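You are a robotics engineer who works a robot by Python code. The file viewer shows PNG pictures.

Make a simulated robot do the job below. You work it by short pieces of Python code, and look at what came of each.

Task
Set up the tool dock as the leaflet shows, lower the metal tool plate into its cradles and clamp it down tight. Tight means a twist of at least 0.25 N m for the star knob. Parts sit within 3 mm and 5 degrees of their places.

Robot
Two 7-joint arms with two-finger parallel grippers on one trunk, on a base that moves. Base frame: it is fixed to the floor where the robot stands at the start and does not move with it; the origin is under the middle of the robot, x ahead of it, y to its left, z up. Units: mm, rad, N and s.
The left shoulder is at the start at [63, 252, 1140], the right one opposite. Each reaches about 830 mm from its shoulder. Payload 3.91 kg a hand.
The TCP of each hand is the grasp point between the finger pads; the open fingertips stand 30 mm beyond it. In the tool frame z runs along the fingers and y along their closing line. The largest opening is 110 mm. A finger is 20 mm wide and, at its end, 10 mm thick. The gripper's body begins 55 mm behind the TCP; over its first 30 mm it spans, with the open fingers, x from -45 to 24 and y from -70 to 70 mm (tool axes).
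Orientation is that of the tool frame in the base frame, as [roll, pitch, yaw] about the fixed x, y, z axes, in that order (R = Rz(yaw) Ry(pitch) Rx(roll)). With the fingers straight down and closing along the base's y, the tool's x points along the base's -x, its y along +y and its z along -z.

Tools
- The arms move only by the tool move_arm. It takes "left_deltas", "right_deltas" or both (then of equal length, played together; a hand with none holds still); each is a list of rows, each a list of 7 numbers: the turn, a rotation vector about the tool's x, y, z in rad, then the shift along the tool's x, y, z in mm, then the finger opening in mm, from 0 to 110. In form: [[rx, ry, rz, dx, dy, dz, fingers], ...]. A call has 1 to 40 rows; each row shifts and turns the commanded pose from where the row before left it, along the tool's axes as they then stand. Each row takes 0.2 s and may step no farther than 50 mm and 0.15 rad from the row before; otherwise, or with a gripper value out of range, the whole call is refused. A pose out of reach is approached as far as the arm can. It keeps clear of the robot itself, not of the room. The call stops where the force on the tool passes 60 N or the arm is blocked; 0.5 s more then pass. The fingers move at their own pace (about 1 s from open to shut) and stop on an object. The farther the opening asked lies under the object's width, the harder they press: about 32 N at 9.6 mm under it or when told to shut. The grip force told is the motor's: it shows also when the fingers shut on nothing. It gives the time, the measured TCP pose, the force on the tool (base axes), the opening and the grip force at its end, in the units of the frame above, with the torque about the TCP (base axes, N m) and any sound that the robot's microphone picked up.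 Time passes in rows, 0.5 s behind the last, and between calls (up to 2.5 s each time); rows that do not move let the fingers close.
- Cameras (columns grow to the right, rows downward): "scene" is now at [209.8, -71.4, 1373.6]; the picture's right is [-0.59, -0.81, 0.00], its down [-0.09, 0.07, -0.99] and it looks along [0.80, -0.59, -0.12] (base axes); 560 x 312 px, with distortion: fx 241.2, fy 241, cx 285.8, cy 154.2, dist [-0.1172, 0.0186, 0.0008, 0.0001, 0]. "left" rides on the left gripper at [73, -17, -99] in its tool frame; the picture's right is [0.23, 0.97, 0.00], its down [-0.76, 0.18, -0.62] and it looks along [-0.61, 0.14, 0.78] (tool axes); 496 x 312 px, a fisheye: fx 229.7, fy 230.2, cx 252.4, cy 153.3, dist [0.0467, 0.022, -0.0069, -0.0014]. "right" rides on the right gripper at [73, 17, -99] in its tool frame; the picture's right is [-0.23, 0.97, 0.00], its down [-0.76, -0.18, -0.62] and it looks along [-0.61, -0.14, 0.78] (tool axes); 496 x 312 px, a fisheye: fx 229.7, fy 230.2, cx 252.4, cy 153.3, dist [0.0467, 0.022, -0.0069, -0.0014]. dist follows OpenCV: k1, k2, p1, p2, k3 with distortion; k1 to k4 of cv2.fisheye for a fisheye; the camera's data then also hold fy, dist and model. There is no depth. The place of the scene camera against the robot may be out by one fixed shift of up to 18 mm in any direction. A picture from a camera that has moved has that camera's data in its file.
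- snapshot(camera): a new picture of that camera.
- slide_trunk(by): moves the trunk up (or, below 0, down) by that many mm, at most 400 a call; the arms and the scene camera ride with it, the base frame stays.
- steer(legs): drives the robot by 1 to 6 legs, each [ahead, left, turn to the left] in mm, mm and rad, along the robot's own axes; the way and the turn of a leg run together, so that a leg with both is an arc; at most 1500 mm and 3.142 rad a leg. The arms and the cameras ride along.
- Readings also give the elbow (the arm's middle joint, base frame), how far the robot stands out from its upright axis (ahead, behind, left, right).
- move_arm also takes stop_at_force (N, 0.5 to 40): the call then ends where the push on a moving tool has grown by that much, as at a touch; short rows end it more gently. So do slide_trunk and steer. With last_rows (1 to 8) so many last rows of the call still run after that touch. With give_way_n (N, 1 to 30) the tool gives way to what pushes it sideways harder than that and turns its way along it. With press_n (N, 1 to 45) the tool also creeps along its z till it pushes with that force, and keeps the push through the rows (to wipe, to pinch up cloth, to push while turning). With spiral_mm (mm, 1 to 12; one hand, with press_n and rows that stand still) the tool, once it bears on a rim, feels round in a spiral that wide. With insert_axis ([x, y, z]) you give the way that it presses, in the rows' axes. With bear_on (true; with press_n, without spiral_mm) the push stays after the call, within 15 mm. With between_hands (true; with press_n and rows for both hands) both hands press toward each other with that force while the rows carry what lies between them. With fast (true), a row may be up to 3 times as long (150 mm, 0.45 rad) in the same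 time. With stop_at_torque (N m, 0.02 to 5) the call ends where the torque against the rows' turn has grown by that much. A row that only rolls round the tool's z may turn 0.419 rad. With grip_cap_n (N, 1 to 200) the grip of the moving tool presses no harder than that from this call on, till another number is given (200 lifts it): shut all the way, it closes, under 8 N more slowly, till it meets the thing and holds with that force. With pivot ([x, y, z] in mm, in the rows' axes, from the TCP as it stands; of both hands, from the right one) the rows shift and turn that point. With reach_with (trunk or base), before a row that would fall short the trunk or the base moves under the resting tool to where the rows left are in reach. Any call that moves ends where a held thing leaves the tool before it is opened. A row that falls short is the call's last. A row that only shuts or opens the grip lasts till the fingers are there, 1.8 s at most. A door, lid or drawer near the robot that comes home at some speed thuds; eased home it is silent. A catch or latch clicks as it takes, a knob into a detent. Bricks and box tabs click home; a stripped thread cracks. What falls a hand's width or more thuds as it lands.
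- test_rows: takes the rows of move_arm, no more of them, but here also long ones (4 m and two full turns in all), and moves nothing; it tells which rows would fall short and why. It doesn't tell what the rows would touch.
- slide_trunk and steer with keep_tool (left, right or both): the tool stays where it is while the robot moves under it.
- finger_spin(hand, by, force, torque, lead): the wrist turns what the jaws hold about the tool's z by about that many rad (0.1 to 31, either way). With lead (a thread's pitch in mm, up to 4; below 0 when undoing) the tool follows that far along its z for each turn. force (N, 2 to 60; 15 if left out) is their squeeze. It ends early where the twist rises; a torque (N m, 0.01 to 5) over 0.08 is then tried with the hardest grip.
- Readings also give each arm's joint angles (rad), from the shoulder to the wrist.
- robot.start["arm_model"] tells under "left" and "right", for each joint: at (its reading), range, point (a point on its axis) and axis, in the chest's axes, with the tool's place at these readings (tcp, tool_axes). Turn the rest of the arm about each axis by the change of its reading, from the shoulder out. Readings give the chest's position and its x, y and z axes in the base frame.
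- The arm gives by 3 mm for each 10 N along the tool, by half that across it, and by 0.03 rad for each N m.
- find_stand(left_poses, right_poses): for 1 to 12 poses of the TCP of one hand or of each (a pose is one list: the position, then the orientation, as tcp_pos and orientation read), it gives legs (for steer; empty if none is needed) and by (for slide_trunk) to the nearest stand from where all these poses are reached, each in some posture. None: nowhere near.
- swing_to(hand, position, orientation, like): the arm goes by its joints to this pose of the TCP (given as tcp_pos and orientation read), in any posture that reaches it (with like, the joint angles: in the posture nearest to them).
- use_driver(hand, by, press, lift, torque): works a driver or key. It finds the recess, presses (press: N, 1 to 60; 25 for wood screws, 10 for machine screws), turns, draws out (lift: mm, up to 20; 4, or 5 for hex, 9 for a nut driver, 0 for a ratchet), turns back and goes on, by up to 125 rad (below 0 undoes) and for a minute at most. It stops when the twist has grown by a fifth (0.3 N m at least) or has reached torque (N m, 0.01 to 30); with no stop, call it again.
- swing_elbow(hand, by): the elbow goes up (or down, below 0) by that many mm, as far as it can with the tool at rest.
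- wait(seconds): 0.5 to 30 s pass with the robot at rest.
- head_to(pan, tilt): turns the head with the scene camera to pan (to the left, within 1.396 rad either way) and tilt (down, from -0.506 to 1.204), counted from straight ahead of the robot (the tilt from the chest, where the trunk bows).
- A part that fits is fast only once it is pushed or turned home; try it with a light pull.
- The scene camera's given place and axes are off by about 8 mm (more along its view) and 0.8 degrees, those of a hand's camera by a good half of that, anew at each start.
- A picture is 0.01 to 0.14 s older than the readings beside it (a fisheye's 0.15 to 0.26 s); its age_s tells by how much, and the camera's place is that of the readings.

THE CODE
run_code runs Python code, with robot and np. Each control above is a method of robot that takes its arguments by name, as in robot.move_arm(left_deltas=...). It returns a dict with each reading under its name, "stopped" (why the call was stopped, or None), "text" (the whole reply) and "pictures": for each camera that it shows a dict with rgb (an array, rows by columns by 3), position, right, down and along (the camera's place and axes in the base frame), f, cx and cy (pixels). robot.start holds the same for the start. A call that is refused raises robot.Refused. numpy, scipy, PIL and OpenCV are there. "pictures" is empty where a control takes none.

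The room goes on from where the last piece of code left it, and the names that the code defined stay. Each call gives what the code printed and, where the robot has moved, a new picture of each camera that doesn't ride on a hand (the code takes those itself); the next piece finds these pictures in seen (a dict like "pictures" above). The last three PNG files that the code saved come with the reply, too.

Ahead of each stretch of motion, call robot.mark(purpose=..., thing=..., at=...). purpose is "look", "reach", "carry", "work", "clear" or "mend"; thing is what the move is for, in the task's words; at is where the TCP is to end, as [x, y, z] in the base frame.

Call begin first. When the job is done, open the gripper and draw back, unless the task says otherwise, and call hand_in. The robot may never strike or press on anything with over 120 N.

Request:
begin()

```text
The code runs in /workdir/runs/start0.
time_s: 0.0
left_tcp_pos: [365.2, 5.8, 1367.7]
left_orientation: [-3.141, 0.0, 3.141]
left_ft_force: [0.0, -0.1, -0.2]
left_torque: [-0.01, 0.04, -0.01]
left_finger_gap: 109.7
left_gripper_force: 0.1
left_joint angles: [2.948, 0.103, -1.524, 1.147, -0.731, 2.011, -1.878]
left_elbow: [263.8, 255.0, 1405.7]
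right_tcp_pos: [329.7, -372.1, 1389.2]
right_orientation: [-3.14, 0.0, 3.141]
right_ft_force: [-0.3, -0.6, 0.1]
right_torque: [-0.01, 0.01, 0.0]
right_finger_gap: 109.9
right_gripper_force: 0.1
right_joint angles: [0.539, 2.56, 0.407, 1.398, -0.55, 2.011, -2.883]
right_elbow: [68.9, -425.6, 1427.3]
trunk travel left (down, up): [-404.0, 111.0]
robot x, y, heading: [-0.5, 1.7, -0.006]
stands out: [412.0, 290.0, 324.0, 500.0]
chest position: [45.4, 0.6, 1148.3]
chest axes: [[0.8954, 0.0, -0.4453], [0.0, 1.0, 0.0], [0.4453, 0.0, 0.8954]]
head pan, tilt: [-0.634, 0.119]
at 0 s; pictures: scene
```

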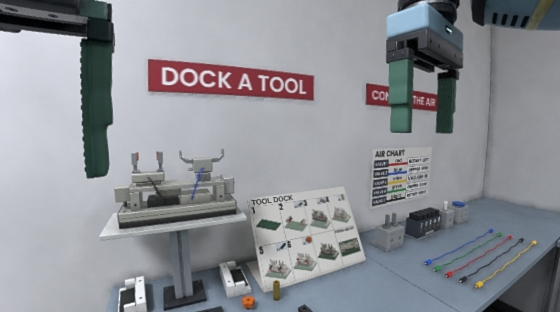

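```python
from PIL import Image
import cv2, json
def save(p,name,scale=2):
    im=Image.fromarray(p['rgb'])
    im=im.resize((im.width*scale,im.height*scale),Image.LANCZOS); im.save(name)
print(robot.start.keys())
for c in ['scene','left','right']:
    r=robot.snapshot(camera=c)
    p=r['pictures'][c]
    print({k:v for k,v in p.items() if k!='rgb'})
    save(p,c+'.png',3)
print(json.dumps(robot.start['arm_model'],default=str))
```

```text
dict_keys(['stopped', 'text', 'time_s', 'left_tcp_pos', 'left_orientation', 'left_ft_force', 'left_torque', 'left_finger_gap', 'left_gripper_force', 'left_joint angles', 'left_elbow', 'right_tcp_pos', 'right_orientation', 'right_ft_force', 'right_torque', 'right_finger_gap', 'right_gripper_force', 'right_joint angles', 'right_elbow', 'trunk travel left (down, up)', 'robot x, y, heading', 'stands out', 'chest position', 'chest axes', 'head pan, tilt', 'pictures', 'arm_model'])
{'position': array([ 209.8,  -71.4, 1373.6]), 'right': array([-0.5919, -0.806 ,  0.    ]), 'down': array([-0.0947,  0.0696, -0.9931]), 'along': array([ 0.8004, -0.5878, -0.1176]), 'f': 241.2, 'cx': 285.8, 'cy': 154.2, 'fy': 241.0, 'dist': array([-1.172e-01,  1.860e-02,  8.000e-04,  1.000e-04,  0.000e+00]), 'model': 'radial', 'age_s': 0.048}
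{'position': array([ 293.2,  -12.1, 1466.6]), 'right': array([-2.268e-01,  9.739e-01,  4.000e-04]), 'down': array([0.7623, 0.1773, 0.6225]), 'along': array([ 0.6062,  0.1415, -0.7827]), 'f': 229.7, 'cx': 252.4, 'cy': 153.3, 'fy': 230.2, 'dist': array([ 0.0467,  0.022 , -0.0069, -0.0014]), 'model': 'fisheye', 'age_s': 0.236}
{'position': array([ 256.4, -354.4, 1490.5]), 'right': array([2.263e-01, 9.740e-01, 2.000e-04]), 'down': array([ 0.7611, -0.1769,  0.6241]), 'along': array([ 0.6079, -0.1411, -0.7814]), 'f': 229.7, 'cx': 252.4, 'cy': 153.3, 'fy': 230.2, 'dist': array([ 0.0467,  0.022 , -0.0069, -0.0014]), 'model': 'fisheye', 'age_s': 0.217}
{"left": {"at": [2.94804, 0.10367, -1.5242, 1.14703, -0.73182, 2.00992, -1.87745], "range": [[-1.15192, 2.96706], [-0.40143, 2.56563], [-2.56563, 2.56563], [0.03491, 2.51327], [-2.86234, 2.86234], [-2.00713, 2.00713], [-3.00197, 3.00197]], "point": [[20.0, 182.0, 0.0], [20.0, 252.0, 0.0], [39.1, 262.3, 97.5], [82.9, 256.6, 328.1], [93.8, 186.9, 402.8], [105.4, 6.6, 507.7], [129.9, 6.6, 458.5]], "axis": [[0.0, -1.0, 0.0], [-0.9813, 0.0, 0.1923], [-0.1913, -0.1035, -0.9761], [0.9812, -0.0463, -0.1873], [-0.0551, 0.8631, -0.502], [0.8535, 0.3016, 0.4248], [-0.4455, -0.0003, 0.8953]], "slides": [false, false, false, false, false, false, false], "tcp": [190.0, 6.7, 337.6], "tool_axes": [[-0.8953, 0.0003, -0.4455], [0.0002, 1.0, 0.0004], [0.4455, 0.0003, -0.8953]]}, "right": {"at": [0.54018, 2.56005, 0.40631, 1.39888, -0.54926, 2.00992, -2.88276], "range": [[-1.15192, 2.96706], [-0.40143, 2.56563], [-2.56563, 2.56563], [0.03491, 2.51327], [-2.86234, 2.86234], [-2.00713, 2.00713], [-3.00197, 3.00197]], "point": [[20.0, -182.0, 0.0], [20.0, -252.0, 0.0], [-22.9, -306.8, 71.5], [-102.7, -424.9, 258.2], [-60.6, -420.1, 351.9], [63.2, -371.8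, 513.1], [87.8, -371.8, 463.9]], "axis": [[0.0, -1.0, 0.0], [-0.8576, 0.0, -0.5143], [-0.4297, -0.5494, 0.7166], [-0.5985, 0.7676, 0.2296], [0.5926, 0.2314, 0.7715], [-0.2291, 0.9667, -0.1139], [0.447, 0.0005, -0.8946]], "slides": [false, false, false, false, false, false, false], "tcp": [148.1, -371.7, 343.1], "tool_axes": [[-0.8946, 0.0001, -0.447], [-0.0001, 1.0, 0.0004], [0.447, 0.0005, -0.8946]]}}
at 0 s; pictures: scene.png, left.png, right.png
```

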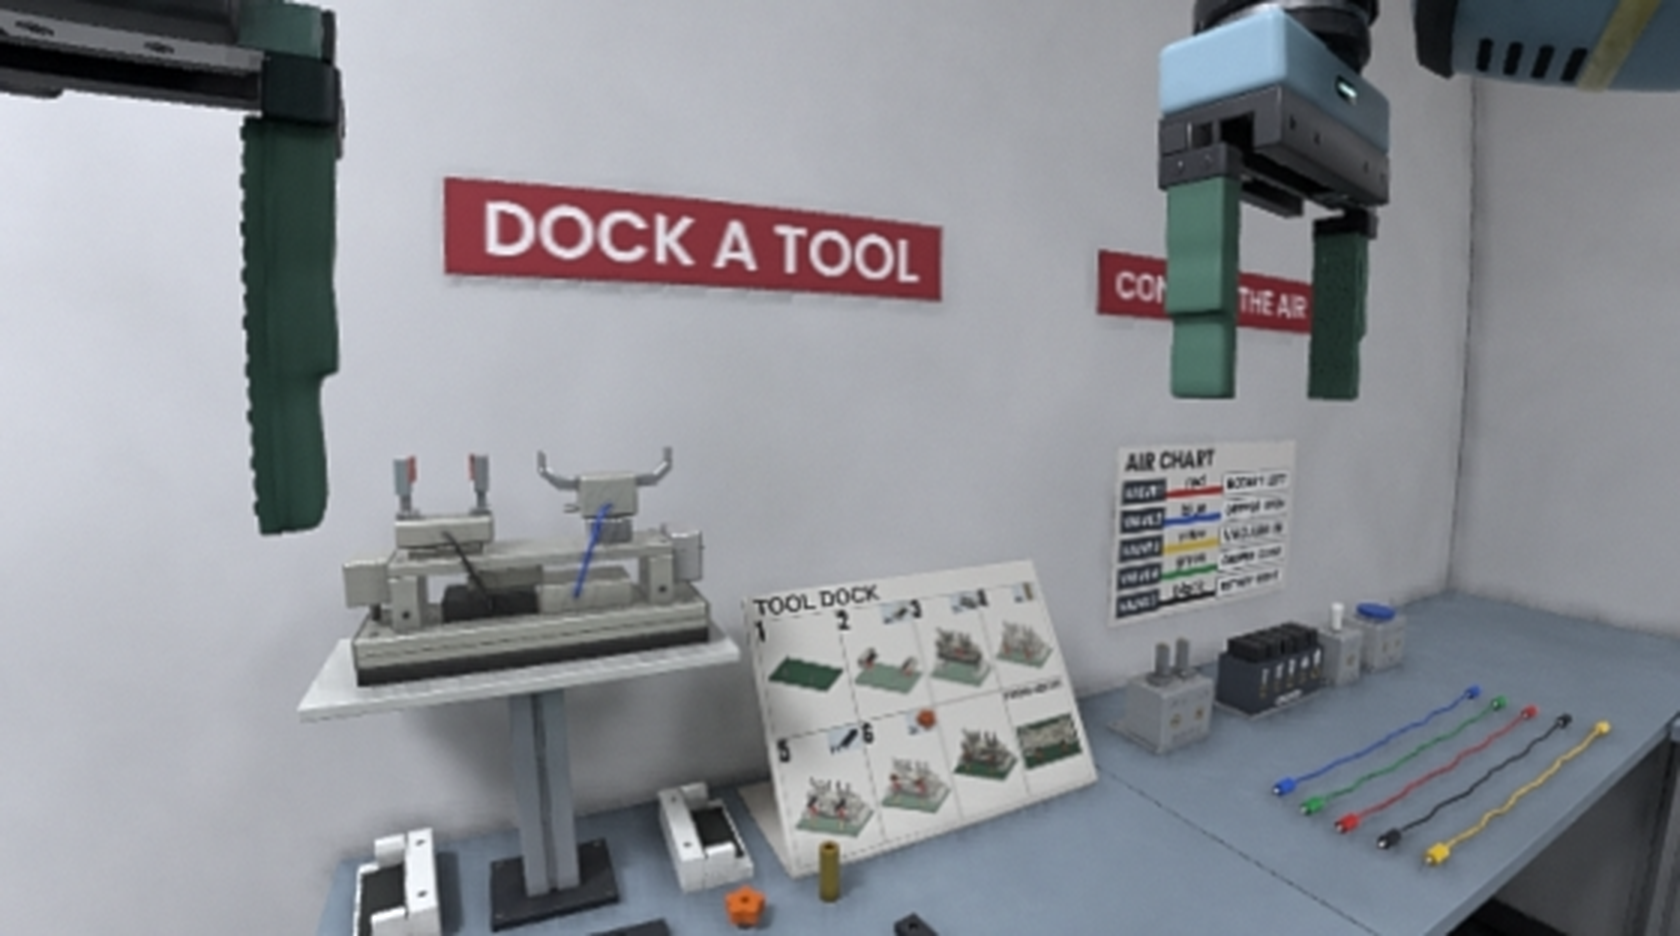

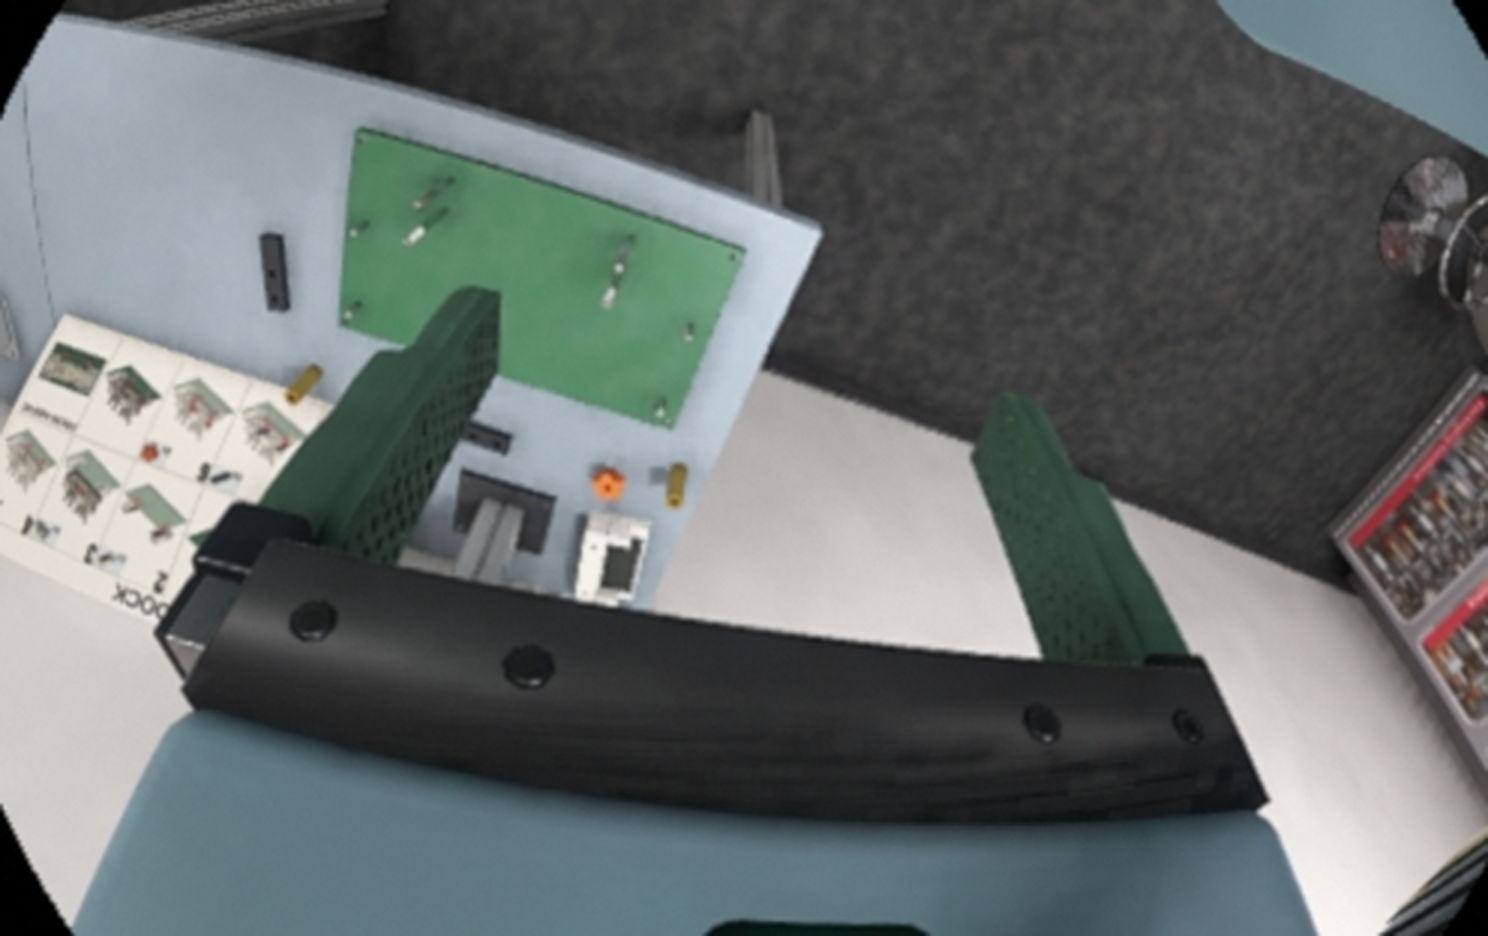

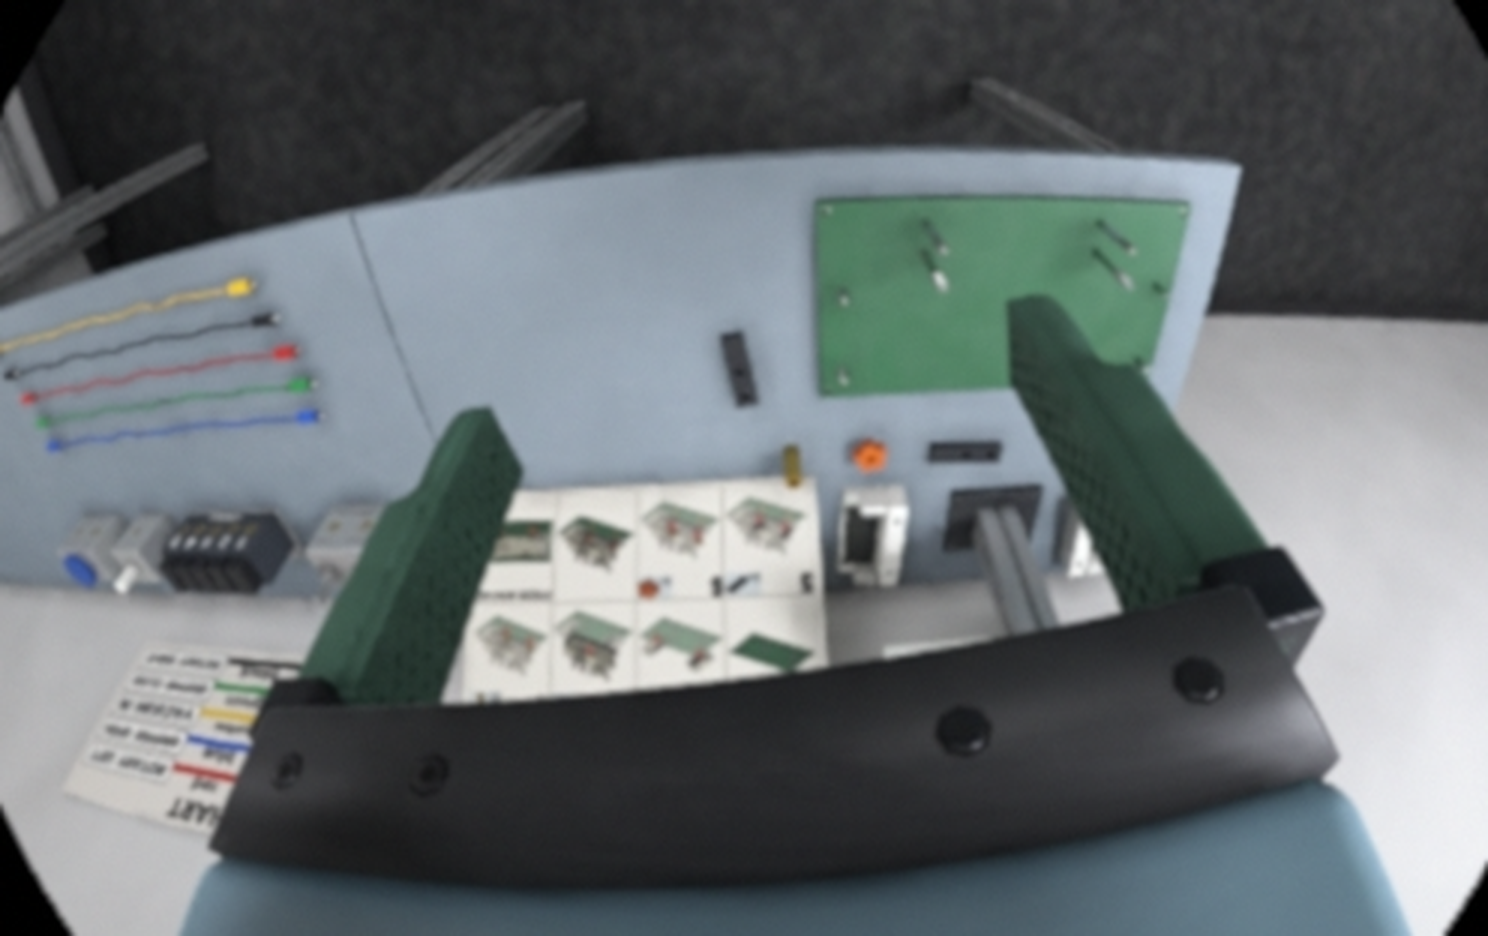

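```python
from scipy.spatial.transform import Rotation as Rot
from scipy.optimize import least_squares
def Kd(p):
    return np.array([[p['f'],0,p['cx']],[0,p['fy'],p['cy']],[0,0,1.]]),np.array(p['dist'],float)
def Rc(p): 
    R=np.stack([p['right'],p['down'],p['along']],1)
    return R
def ray(p,uv):
    K,d=Kd(p); uv=np.array(uv,float).reshape(-1,1,2)
    if p['model']=='fisheye': n=cv2.fisheye.undistortPoints(uv,K,d.reshape(4,1))
    else: n=cv2.undistortPointsIter(uv,K,d,None,None,(3,100,1e-9))
    n=n.reshape(-1,2); v=np.c_[n,np.ones(len(n))]@Rc(p).T
    v/=np.linalg.norm(v,axis=1)[:,None]
    return v if len(v)>1 else v[0]
def proj(p,X):
    K,d=Kd(p); X=np.array(X,float).reshape(-1,3)
    c=(X-p['position'])@Rc(p)
    if p['model']=='fisheye':
        r=np.hypot(c[:,0],c[:,1]); th=np.arctan2(r,c[:,2])
        td=th*(1+d[0]*th**2+d[1]*th**4+d[2]*th**6+d[3]*th**8)
        s=td/np.maximum(r,1e-9); uv=np.c_[K[0,0]*c[:,0]*s+K[0,2],K[1,1]*c[:,1]*s+K[1,2]]
    else:
        uv=cv2.projectPoints(c.reshape(-1,1,3),np.zeros(3),np.zeros(3),K,d)[0].reshape(-1,2)
    return uv if len(uv)>1 else uv[0]
def onz(p,uv,z):
    v=ray(p,uv); v=np.atleast_2d(v); t=(z-p['position'][2])/v[:,2]
    X=p['position']+v*t[:,None]
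    return X if len(X)>1 else X[0]
def tri(obs):
    A=np.zeros((3,3));b=np.zeros(3)
    for p,uv in obs:
        v=ray(p,uv);M=np.eye(3)-np.outer(v,v);A+=M;b+=M@p['position']
    X=np.linalg.solve(A,b)
    return X,[np.round(proj(p,X)-np.array(uv),1) for p,uv in obs]
P={}
def snap(c,name,n=6):
    ps=[robot.snapshot(camera=c)['pictures'][c] for i in range(n)]
    p=dict(ps[-1]); p['rgb']=np.clip(np.mean([q['rgb'].astype(float) for q in ps],0)+.5,0,255).astype(np.uint8)
    P[name]=p; return p
from PIL import ImageDraw
def crop(p,box,name,s=8,grid=10,marks=None,gamma=1.0,rot=False):
    x0,y0,x1,y1=box
    a=p['rgb']
    if gamma!=1: a=(255*(a/255.)**gamma).astype(np.uint8)
    im=Image.fromarray(a).crop(box).resize(((x1-x0)*s,(y1-y0)*s),Image.BICUBIC)
    d=ImageDraw.Draw(im)
    if grid:
        for x in range((x0//grid+1)*grid,x1,grid):
            X=(x-x0+.5)*s; d.line([X,0,X,8],fill=(255,255,0)); d.text((X+2,8),str(x),fill=(255,0,0))
            for y in range((y0//grid+1)*grid,y1,grid):
                Y=(y-y0+.5)*s; d.ellipse([X-1,Y-1,X+1,Y+1],fill=(255,0,255))
        for y in range((y0//grid+1)*grid,y1,grid):
            Y=(y-y0+.5)*s; d.line([0,Y,8,Y],fill=(255,255,0)); d.text((10,Y-5),str(y),fill=(255,0,0))
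    if marks is not None:
        for u,v in np.atleast_2d(marks):
            X=(u-x0+.5)*s;Y=(v-y0+.5)*s; d.line([X-6,Y,X+6,Y],fill=(0,255,255)); d.line([X,Y-6,X,Y+6],fill=(0,255,255))
    if rot: im=im.rotate(180)
    im.save(name)
for c in ['scene','left','right']: snap(c,c+'0')
crop(P['scene0'],(240,180,375,300),'a.png',10,0)
crop(P['scene0'],(95,140,255,245),'b.png',9,10)
robot.mark(purpose='look',thing='tool dock parts on the bench',at=[365,6,1368])
r=robot.head_to(pan=-0.25,tilt=0.65); print(r['text'])
save(snap('scene','scene1'),'c.png',3)
```

```text
time_s: 1.0
left_tcp_pos: [365.2, 5.8, 1367.7]
left_orientation: [-3.141, 0.0, 3.141]
left_ft_force: [0.4, -0.5, -0.3]
left_torque: [-0.01, -0.01, -0.02]
left_finger_gap: 109.7
left_gripper_force: 0.0
left_joint angles: [2.948, 0.103, -1.524, 1.147, -0.731, 2.011, -1.878]
left_elbow: [263.8, 255.0, 1405.7]
right_tcp_pos: [329.7, -372.1, 1389.2]
right_orientation: [-3.14, 0.0, 3.141]
right_ft_force: [0.1, -0.3, 0.3]
right_torque: [0.03, 0.0, 0.01]
right_finger_gap: 109.9
right_gripper_force: 0.1
right_joint angles: [0.541, 2.56, 0.407, 1.398, -0.55, 2.011, -2.883]
right_elbow: [68.9, -425.6, 1427.3]
trunk travel left (down, up): [-404.0, 111.0]
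robot x, y, heading: [-0.5, 1.7, -0.006]
stands out: [412.0, 290.0, 324.0, 500.0]
chest position: [45.4, 0.6, 1148.3]
chest axes: [[0.8954, 0.0, -0.4453], [0.0, 1.0, 0.0], [0.4453, 0.0, 0.8954]]
head pan, tilt: [-0.611, 0.147]
cut short: leg 1
at 1 s; pictures: scene, a.png, b.png, c.png
```

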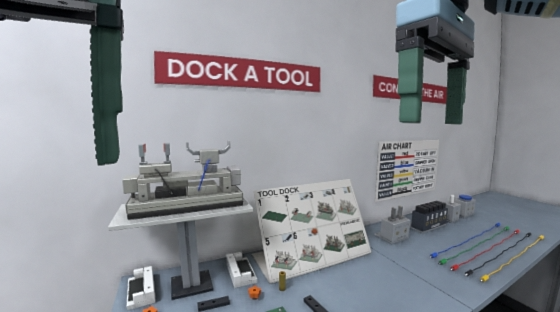

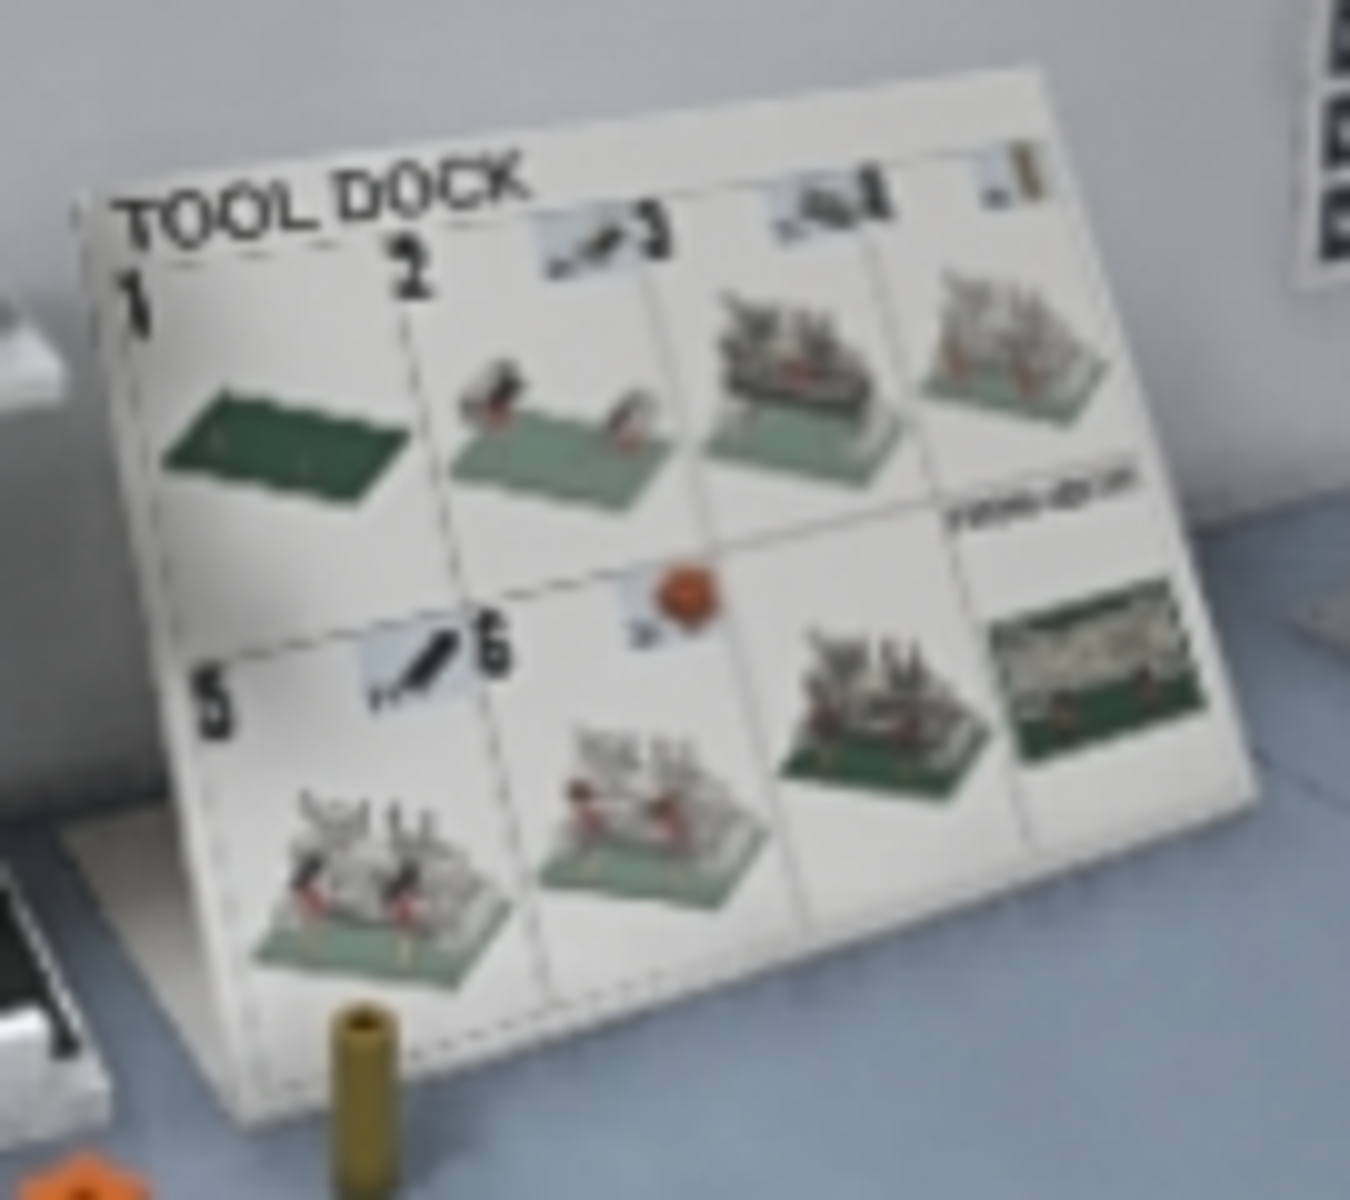

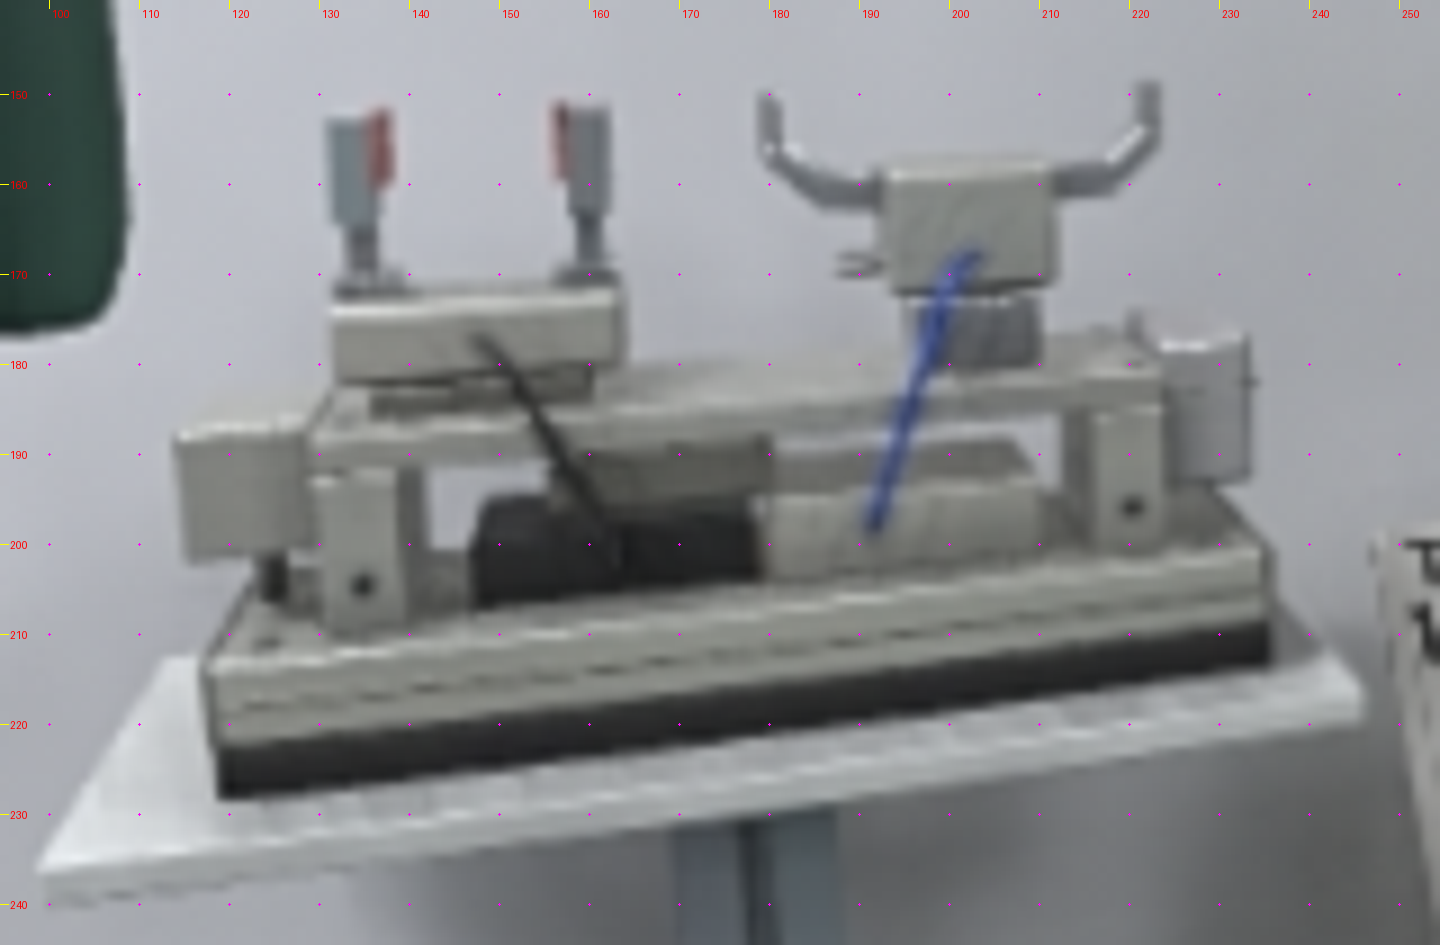

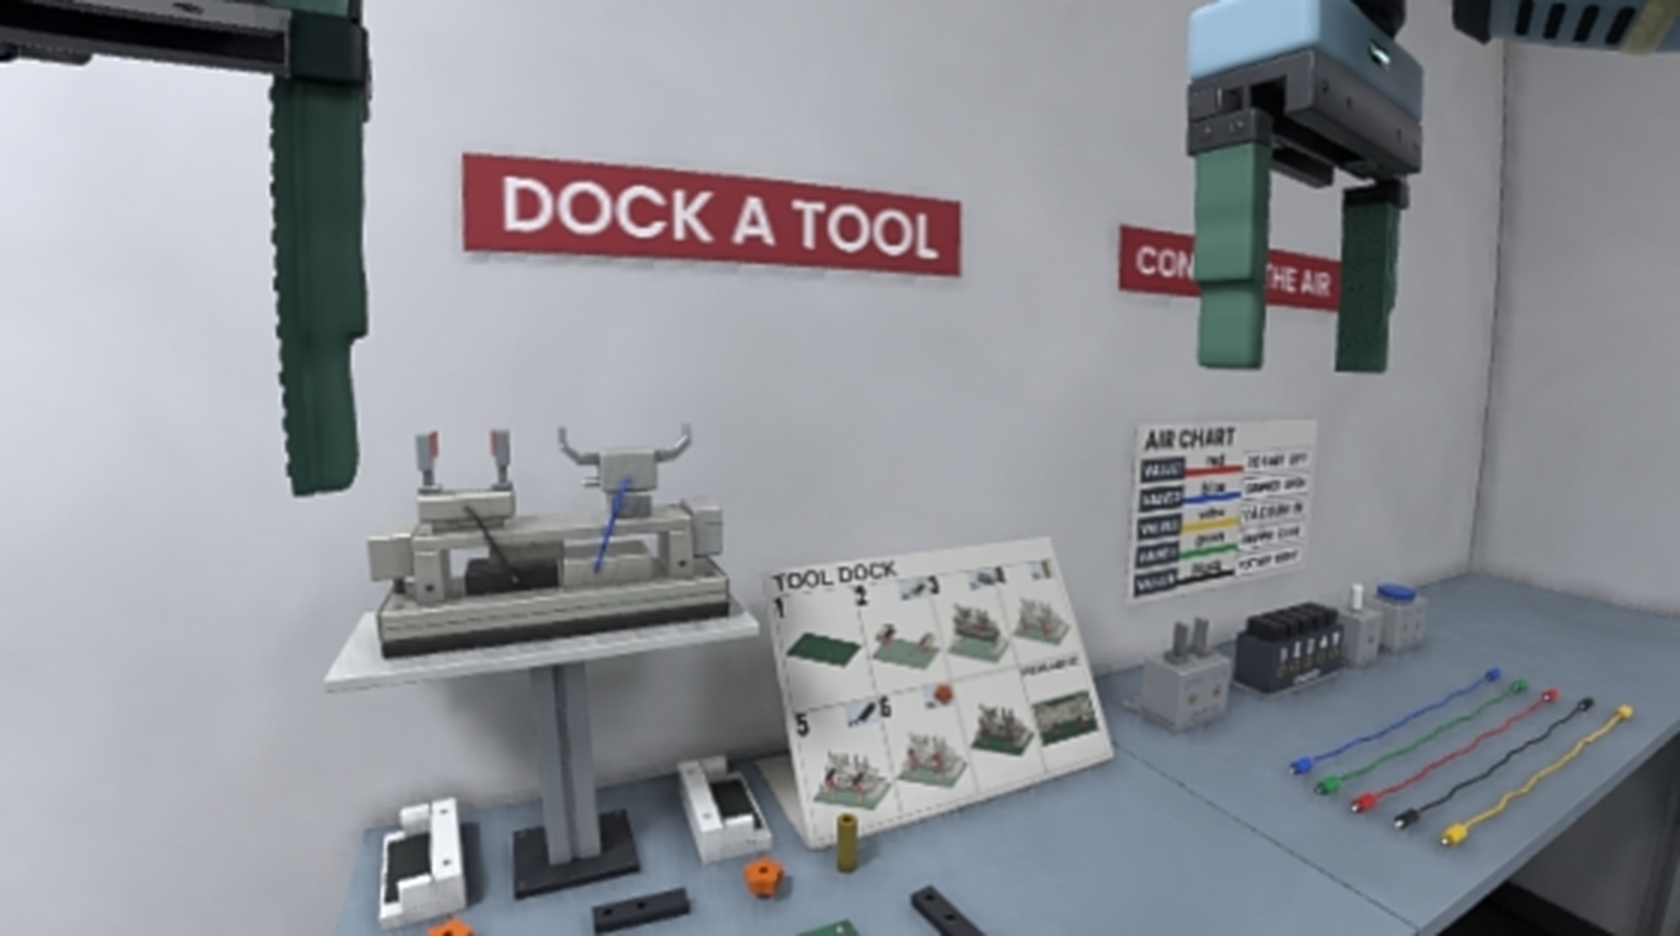

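```python
print(r['stopped'])
crop(P['left0'],(70,30,280,215),'a.png',7,10)
crop(P['right0'],(225,45,420,215),'b.png',7,10)
crop(P['scene1'],(105,235,345,312),'c.png',7,10)
```

```text
None
at 1 s; pictures: a.png, b.png, c.png
```

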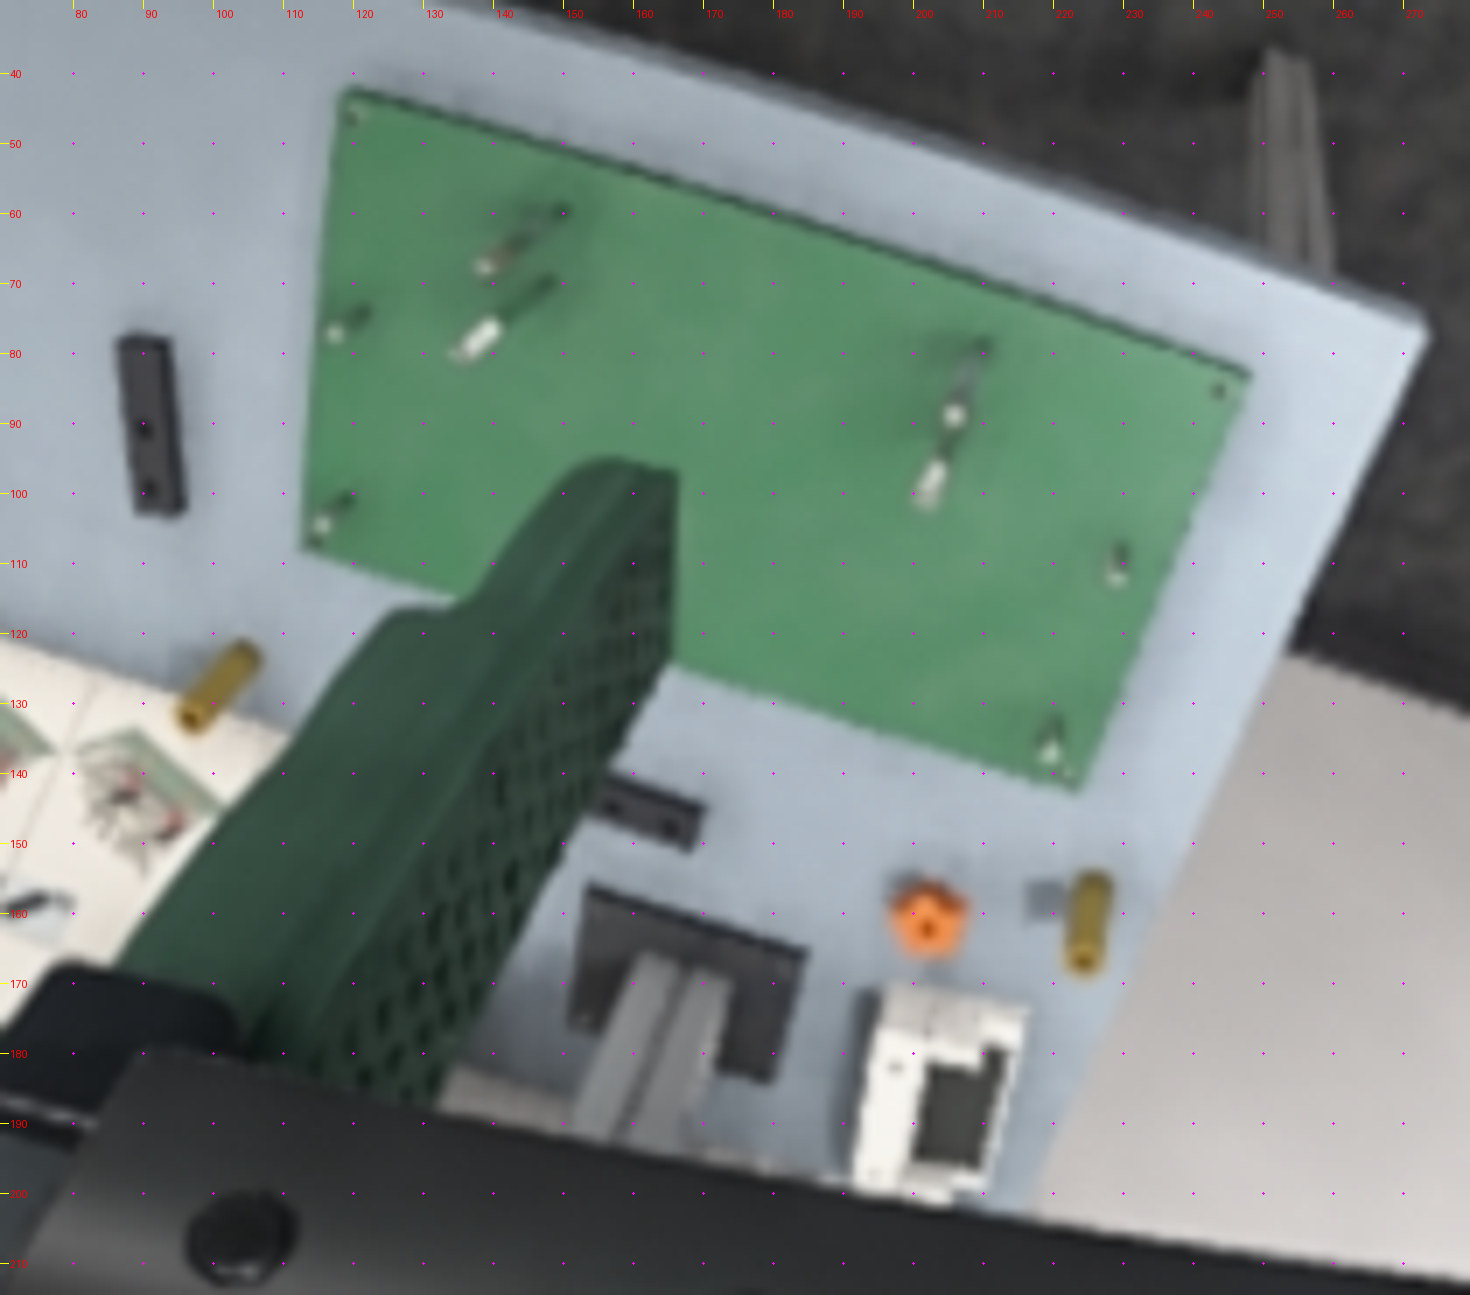

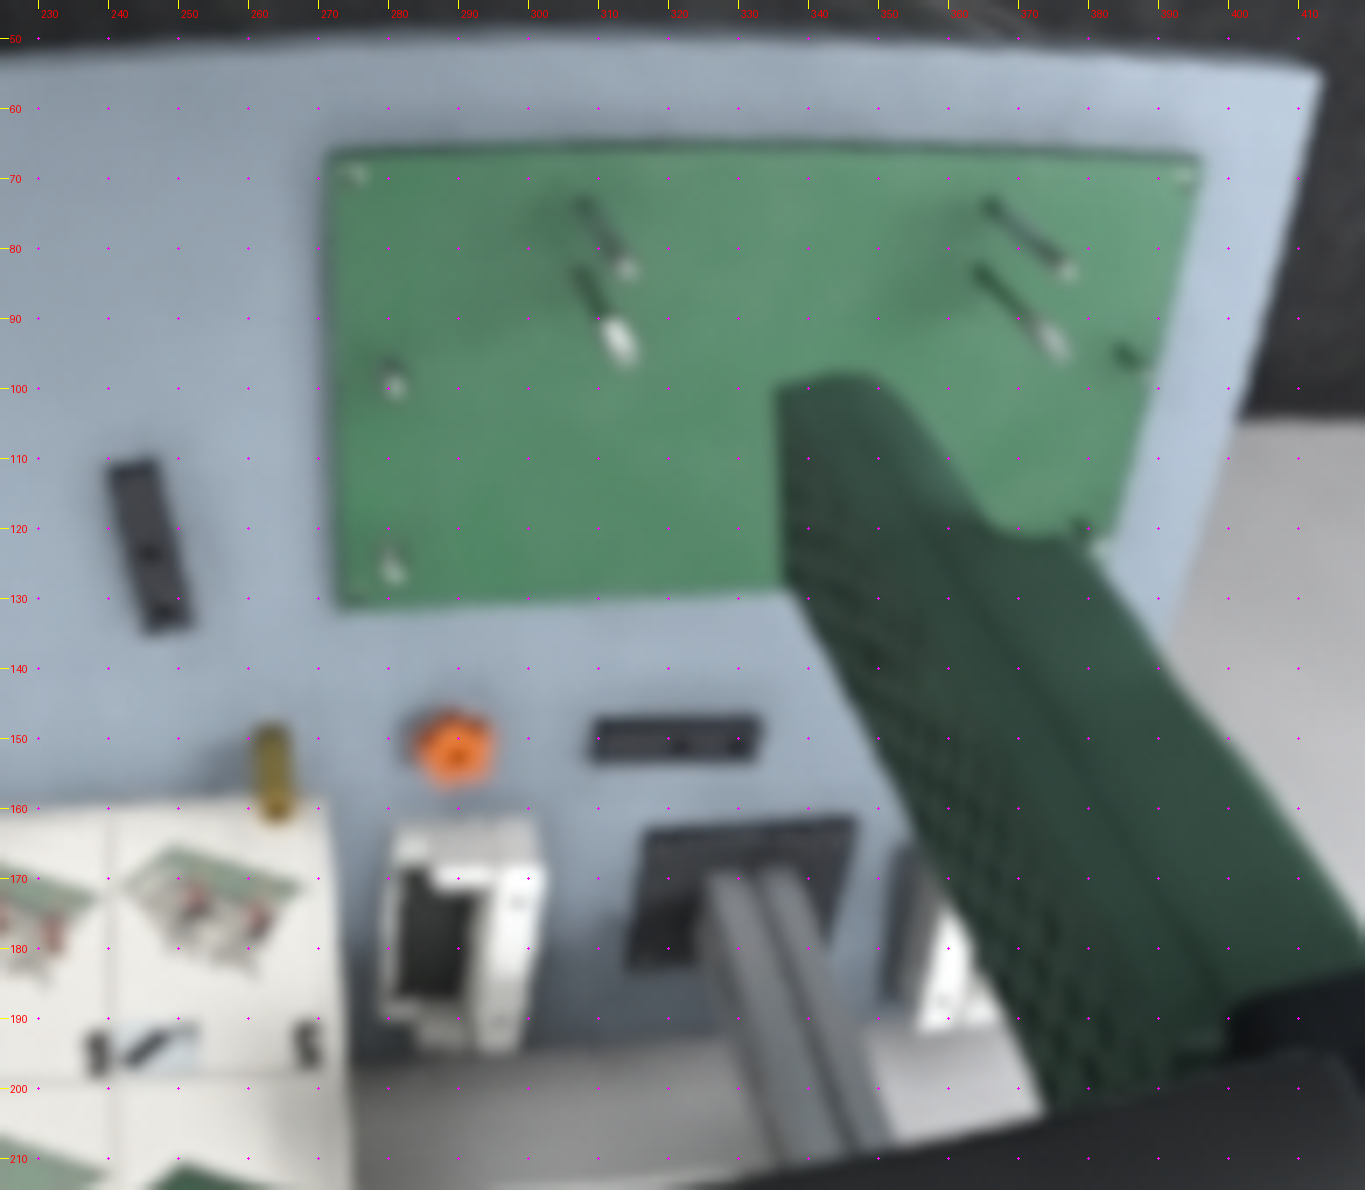

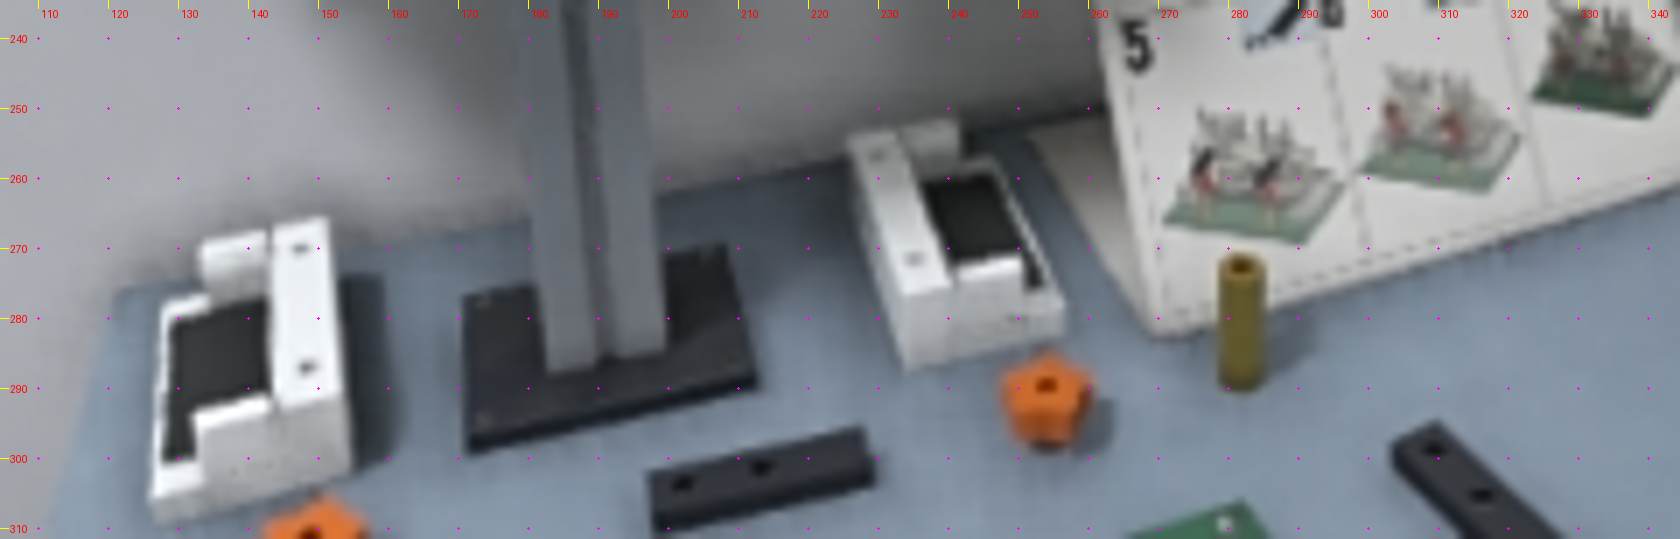

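```python
np.set_printoptions(precision=1,suppress=True,linewidth=160)
L,R,S=P['left0'],P['right0'],P['scene1']
pts={
'board nearR':[(L,(118.3,42.8)),(R,(271.3,66.5))],
'board nearL':[(L,(248.2,83.5)),(R,(396.3,67.3))],
'board farR':[(L,(112.5,108)),(R,(272.5,132)),(S,(282,306))],
'table corner':[(L,(273.5,77.5)),(R,(413.3,55.5))],
'pinR near top':[(L,(117.5,77)),(R,(281,99.7))],
'pinR far top':[(L,(115.6,104.4)),(R,(281,126.3))],
'pinL near top':[(L,(229,111.7)),(R,(388.5,98))],
'pinL far top':[(L,(219.6,136.7)),(R,(381.5,122.7))],
'postR top':[(L,(139,67.5)),(R,(314,82.8))],
'studR top':[(L,(135.3,80)),(R,(314.3,96))],
'postL top':[(L,(205.8,88.8)),(R,(377,83))],
'studL top':[(L,(201.7,101.3)),(R,(376,94.7))],
'postR bot':[(L,(149.5,59.8)),(R,(307.8,74))],
'studR bot':[(L,(147.7,70)),(R,(307.3,83.6))],
'postL bot':[(L,(209.8,79)),(R,(366,74))],
'sleeveR top':[(L,(96.8,132)),(R,(264,160)),(S,(281.8,272.4))],
'barR mid':[(L,(90.2,90.6)),(R,(246,123.4)),(S,(316.2,305.2))],
'barR end':[(L,(91,99.3)),(R,(248,132)),(S,(309.5,298.6))],
'barL mid':[(L,(157,145)),(R,(321.7,151)),(S,(213.2,301.3))],
'barL end':[(L,(165.3,147.7)),(R,(329.7,151)),(S,(202,303.6))],
'knobR':[(R,(290,152.5)),(S,(254,289.5))],
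'knobL':[(L,(202,162.2)),(S,(149,311))],
'crL h1':[(L,(197.4,182)),(S,(148.5,287))],
'crL h2':[(L,(194.3,197.2)),(S,(147.5,270))],
'crR h1':[(R,(298.7,173.3)),(S,(235.1,271.5))],
'crR h2':[(R,(296.5,190.3)),(S,(229.8,256.6))],
}
for k,o in pts.items():
    X,e=tri(o); print(k,X,e)
print(onz(L,(224.2,167),940))
```

```text
board nearR [ 460.7 -347.2  866.3] [array([ 0.3, -1.8]), array([0.3, 1.8])]
board nearL [517.   29.4 872.7] [array([ 0.3, -1. ]), array([0. , 0.9])]
board farR [ 676.6 -383.1  865.3] [array([-0. , -0.9]), array([0.4, 1.3]), array([0.2, 0.6])]
table corner [486.7  92.7 866.5] [array([ 0.3, -0.9]), array([0. , 0.8])]
pinR near top [ 553.2 -338.7  893. ] [array([ 0.3, -1.2]), array([0.2, 1.2])]
pinR far top [ 643.6 -353.   891.8] [array([ 0.3, -1.3]), array([0.2, 1.3])]
pinL near top [601.2  -6.6 900.1] [array([ 0.1, -0.5]), array([0. , 0.5])]
pinL far top [693.2 -19.9 895.2] [array([ 0.2, -0.7]), array([0.1, 0.6])]
postR top [ 497.6 -248.4  942.8] [array([ 0.3, -1.1]), array([0.1, 1.1])]
studR top [ 527.9 -253.5  955. ] [array([ 0.2, -0.8]), array([0.1, 0.7])]
postL top [524.  -73.6 946.6] [array([ 0.3, -1. ]), array([0.1, 0.9])]
studL top [555.3 -78.6 954.3] [array([ 0.3, -1.2]), array([0.1, 1.1])]
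postR bot [ 499.2 -249.6  870.8] [array([ 0.3, -1.1]), array([0.1, 1.1])]
studR bot [ 529.1 -254.3  870.4] [array([ 0.3, -1.4]), array([0.2, 1.3])]
postL bot [524.5 -75.  876.2] [array([ 0.3, -1. ]), array([0.1, 1. ])]
sleeveR top [ 746.1 -427.9  914. ] [array([-0.4, -1. ]), array([0.2, 1.2]), array([-0.4,  0.6])]
barR mid [ 623.5 -459.5  867.6] [array([-0. , -1.1]), array([0.3, 1.2]), array([-0.1,  0.4])]
barR end [ 655.  -461.3  867.9] [array([-0. , -0.9]), array([0.1, 0.8]), array([-0.3,  0.1])]
barL mid [ 785.5 -226.6  875.4] [array([-0.4, -0.9]), array([0.3, 1.2]), array([-0.3,  0.9])]
barL end [ 791.5 -197.3  875.7] [array([-0.5, -0.6]), array([0.4, 1.1]), array([-0.2,  1.1])]
knobR [ 750.5 -338.2  891. ] [array([0.3, 0.5]), array([0.5, 0.5])]
knobL [809.6 -65.7 897.5] [array([-0.7,  0.1]), array([-0.9,  0.7])]
crL h1 [903.  -74.7 902.8] [array([-0.9,  0.2]), array([-1.1,  0.8])]
crL h2 [982.7 -80.8 909.4] [array([-0.9,  0.2]), array([-1.1,  0.7])]
crR h1 [ 838.8 -319.6  906.1] [array([0.2, 0.4]), array([0.4, 0.4])]
crR h2 [ 922.5 -336.6  909.2] [array([0.1, 0.2]), array([0.2, 0.2])]
[773.4  10.4 940. ]
at 1 s; pictures: none, as the robot has not moved
```

```python
th=np.radians(-8.5); U=np.array([np.cos(th),np.sin(th),0]); V=np.array([-np.sin(th),np.cos(th),0]); Z=np.array([0,0,1.])
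def uv(X): X=np.array(X); return np.stack([X@U,X@V,X@Z],-1)
def xy(q): q=np.array(q,float); return q[...,0,None]*U+q[...,1,None]*V+q[...,2,None]*Z
for k,o in pts.items():
    X,e=tri(o); print(k,uv(X))
def Rdown(yaw=0,tilt=0,roll=0):
    # fingers down, closing along heading's y; tilt>0 points the fingers ahead; roll about tool z
    R0=np.diag([-1.,1,-1])
    return Rot.from_euler('z',th+yaw).as_matrix()@Rot.from_euler('y',-tilt).as_matrix()@R0@Rot.from_euler('z',roll).as_matrix()
def eul(R): return Rot.from_matrix(R).as_euler('xyz')
def pose(q,R): return [float(a) for a in list(xy(q))+list(eul(R))]
S0=P['scene0']
for z in [1080,1100,1120,1140]:
    print(z,uv(onz(S0,[(98.8,236.3),(246,216.5),(112.8,212.8)],z)).round())
print(tri([(S0,(246,219.5)),(R,(295,216))]))
res=robot.find_stand(left_poses=[pose([900,70,890],Rdown(0,0.8)),pose([660,80,900],Rdown(0,0.8)),pose([540,0,950],Rdown())],right_poses=[pose([880,-190,890],Rdown(0,0.8)),pose([660,-250,900],Rdown(0,0.8)),pose([540,-170,950],Rdown())])
print(res)
```

```text
board nearR [ 507.  -275.3  866.3]
board nearL [507.  105.5 872.7]
board farR [ 725.8 -278.9  865.3]
table corner [467.6 163.6 866.5]
pinR near top [ 597.2 -253.2  893. ]
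pinR far top [ 688.8 -254.   891.8]
pinL near top [595.6  82.3 900.1]
pinL far top [688.6  82.8 895.2]
postR top [ 528.9 -172.1  942.8]
studR top [ 559.5 -172.7  955. ]
postL top [529.1   4.6 946.6]
studL top [560.8   4.3 954.3]
postR bot [ 530.6 -173.1  870.8]
studR bot [ 560.8 -173.3  870.4]
postL bot [529.8   3.4 876.2]
sleeveR top [ 801.2 -312.9  914. ]
barR mid [ 684.6 -362.3  867.6]
barR end [ 716.  -359.4  867.9]
barL mid [ 810.4 -108.   875.4]
barL end [812.  -78.2 875.7]
knobR [ 792.2 -223.5  891. ]
knobL [810.5  54.7 897.5]
crL h1 [904.2  59.6 902.8]
crL h2 [983.8  65.4 909.4]
crR h1 [ 876.8 -192.1  906.1]
crR h2 [ 962.1 -196.5  909.2]
1080 [[ 963.  146. 1080.]
 [ 942. -274. 1080.]
 [1162.  142. 1080.]]
1100 [[ 912.  134. 1100.]
 [ 892. -258. 1100.]
 [1098.  130. 1100.]]
1120 [[ 861.  121. 1120.]
 [ 843. -242. 1120.]
 [1034.  117. 1120.]]
1140 [[ 810.  108. 1140.]
 [ 794. -226. 1140.]
 [ 969.  105. 1140.]]
(array([ 787.2, -357.6, 1117.2]), [array([-0.3, -0.4]), array([-0.3, -0.4])])
{'stopped': None, 'text': 'legs: [[225.0, -225.0, 0.0]]\nby: 0.0', 'legs': [[225.0, -225.0, 0.0]], 'by': 0.0, 'pictures': {}}
at 1 s; pictures: scene
```

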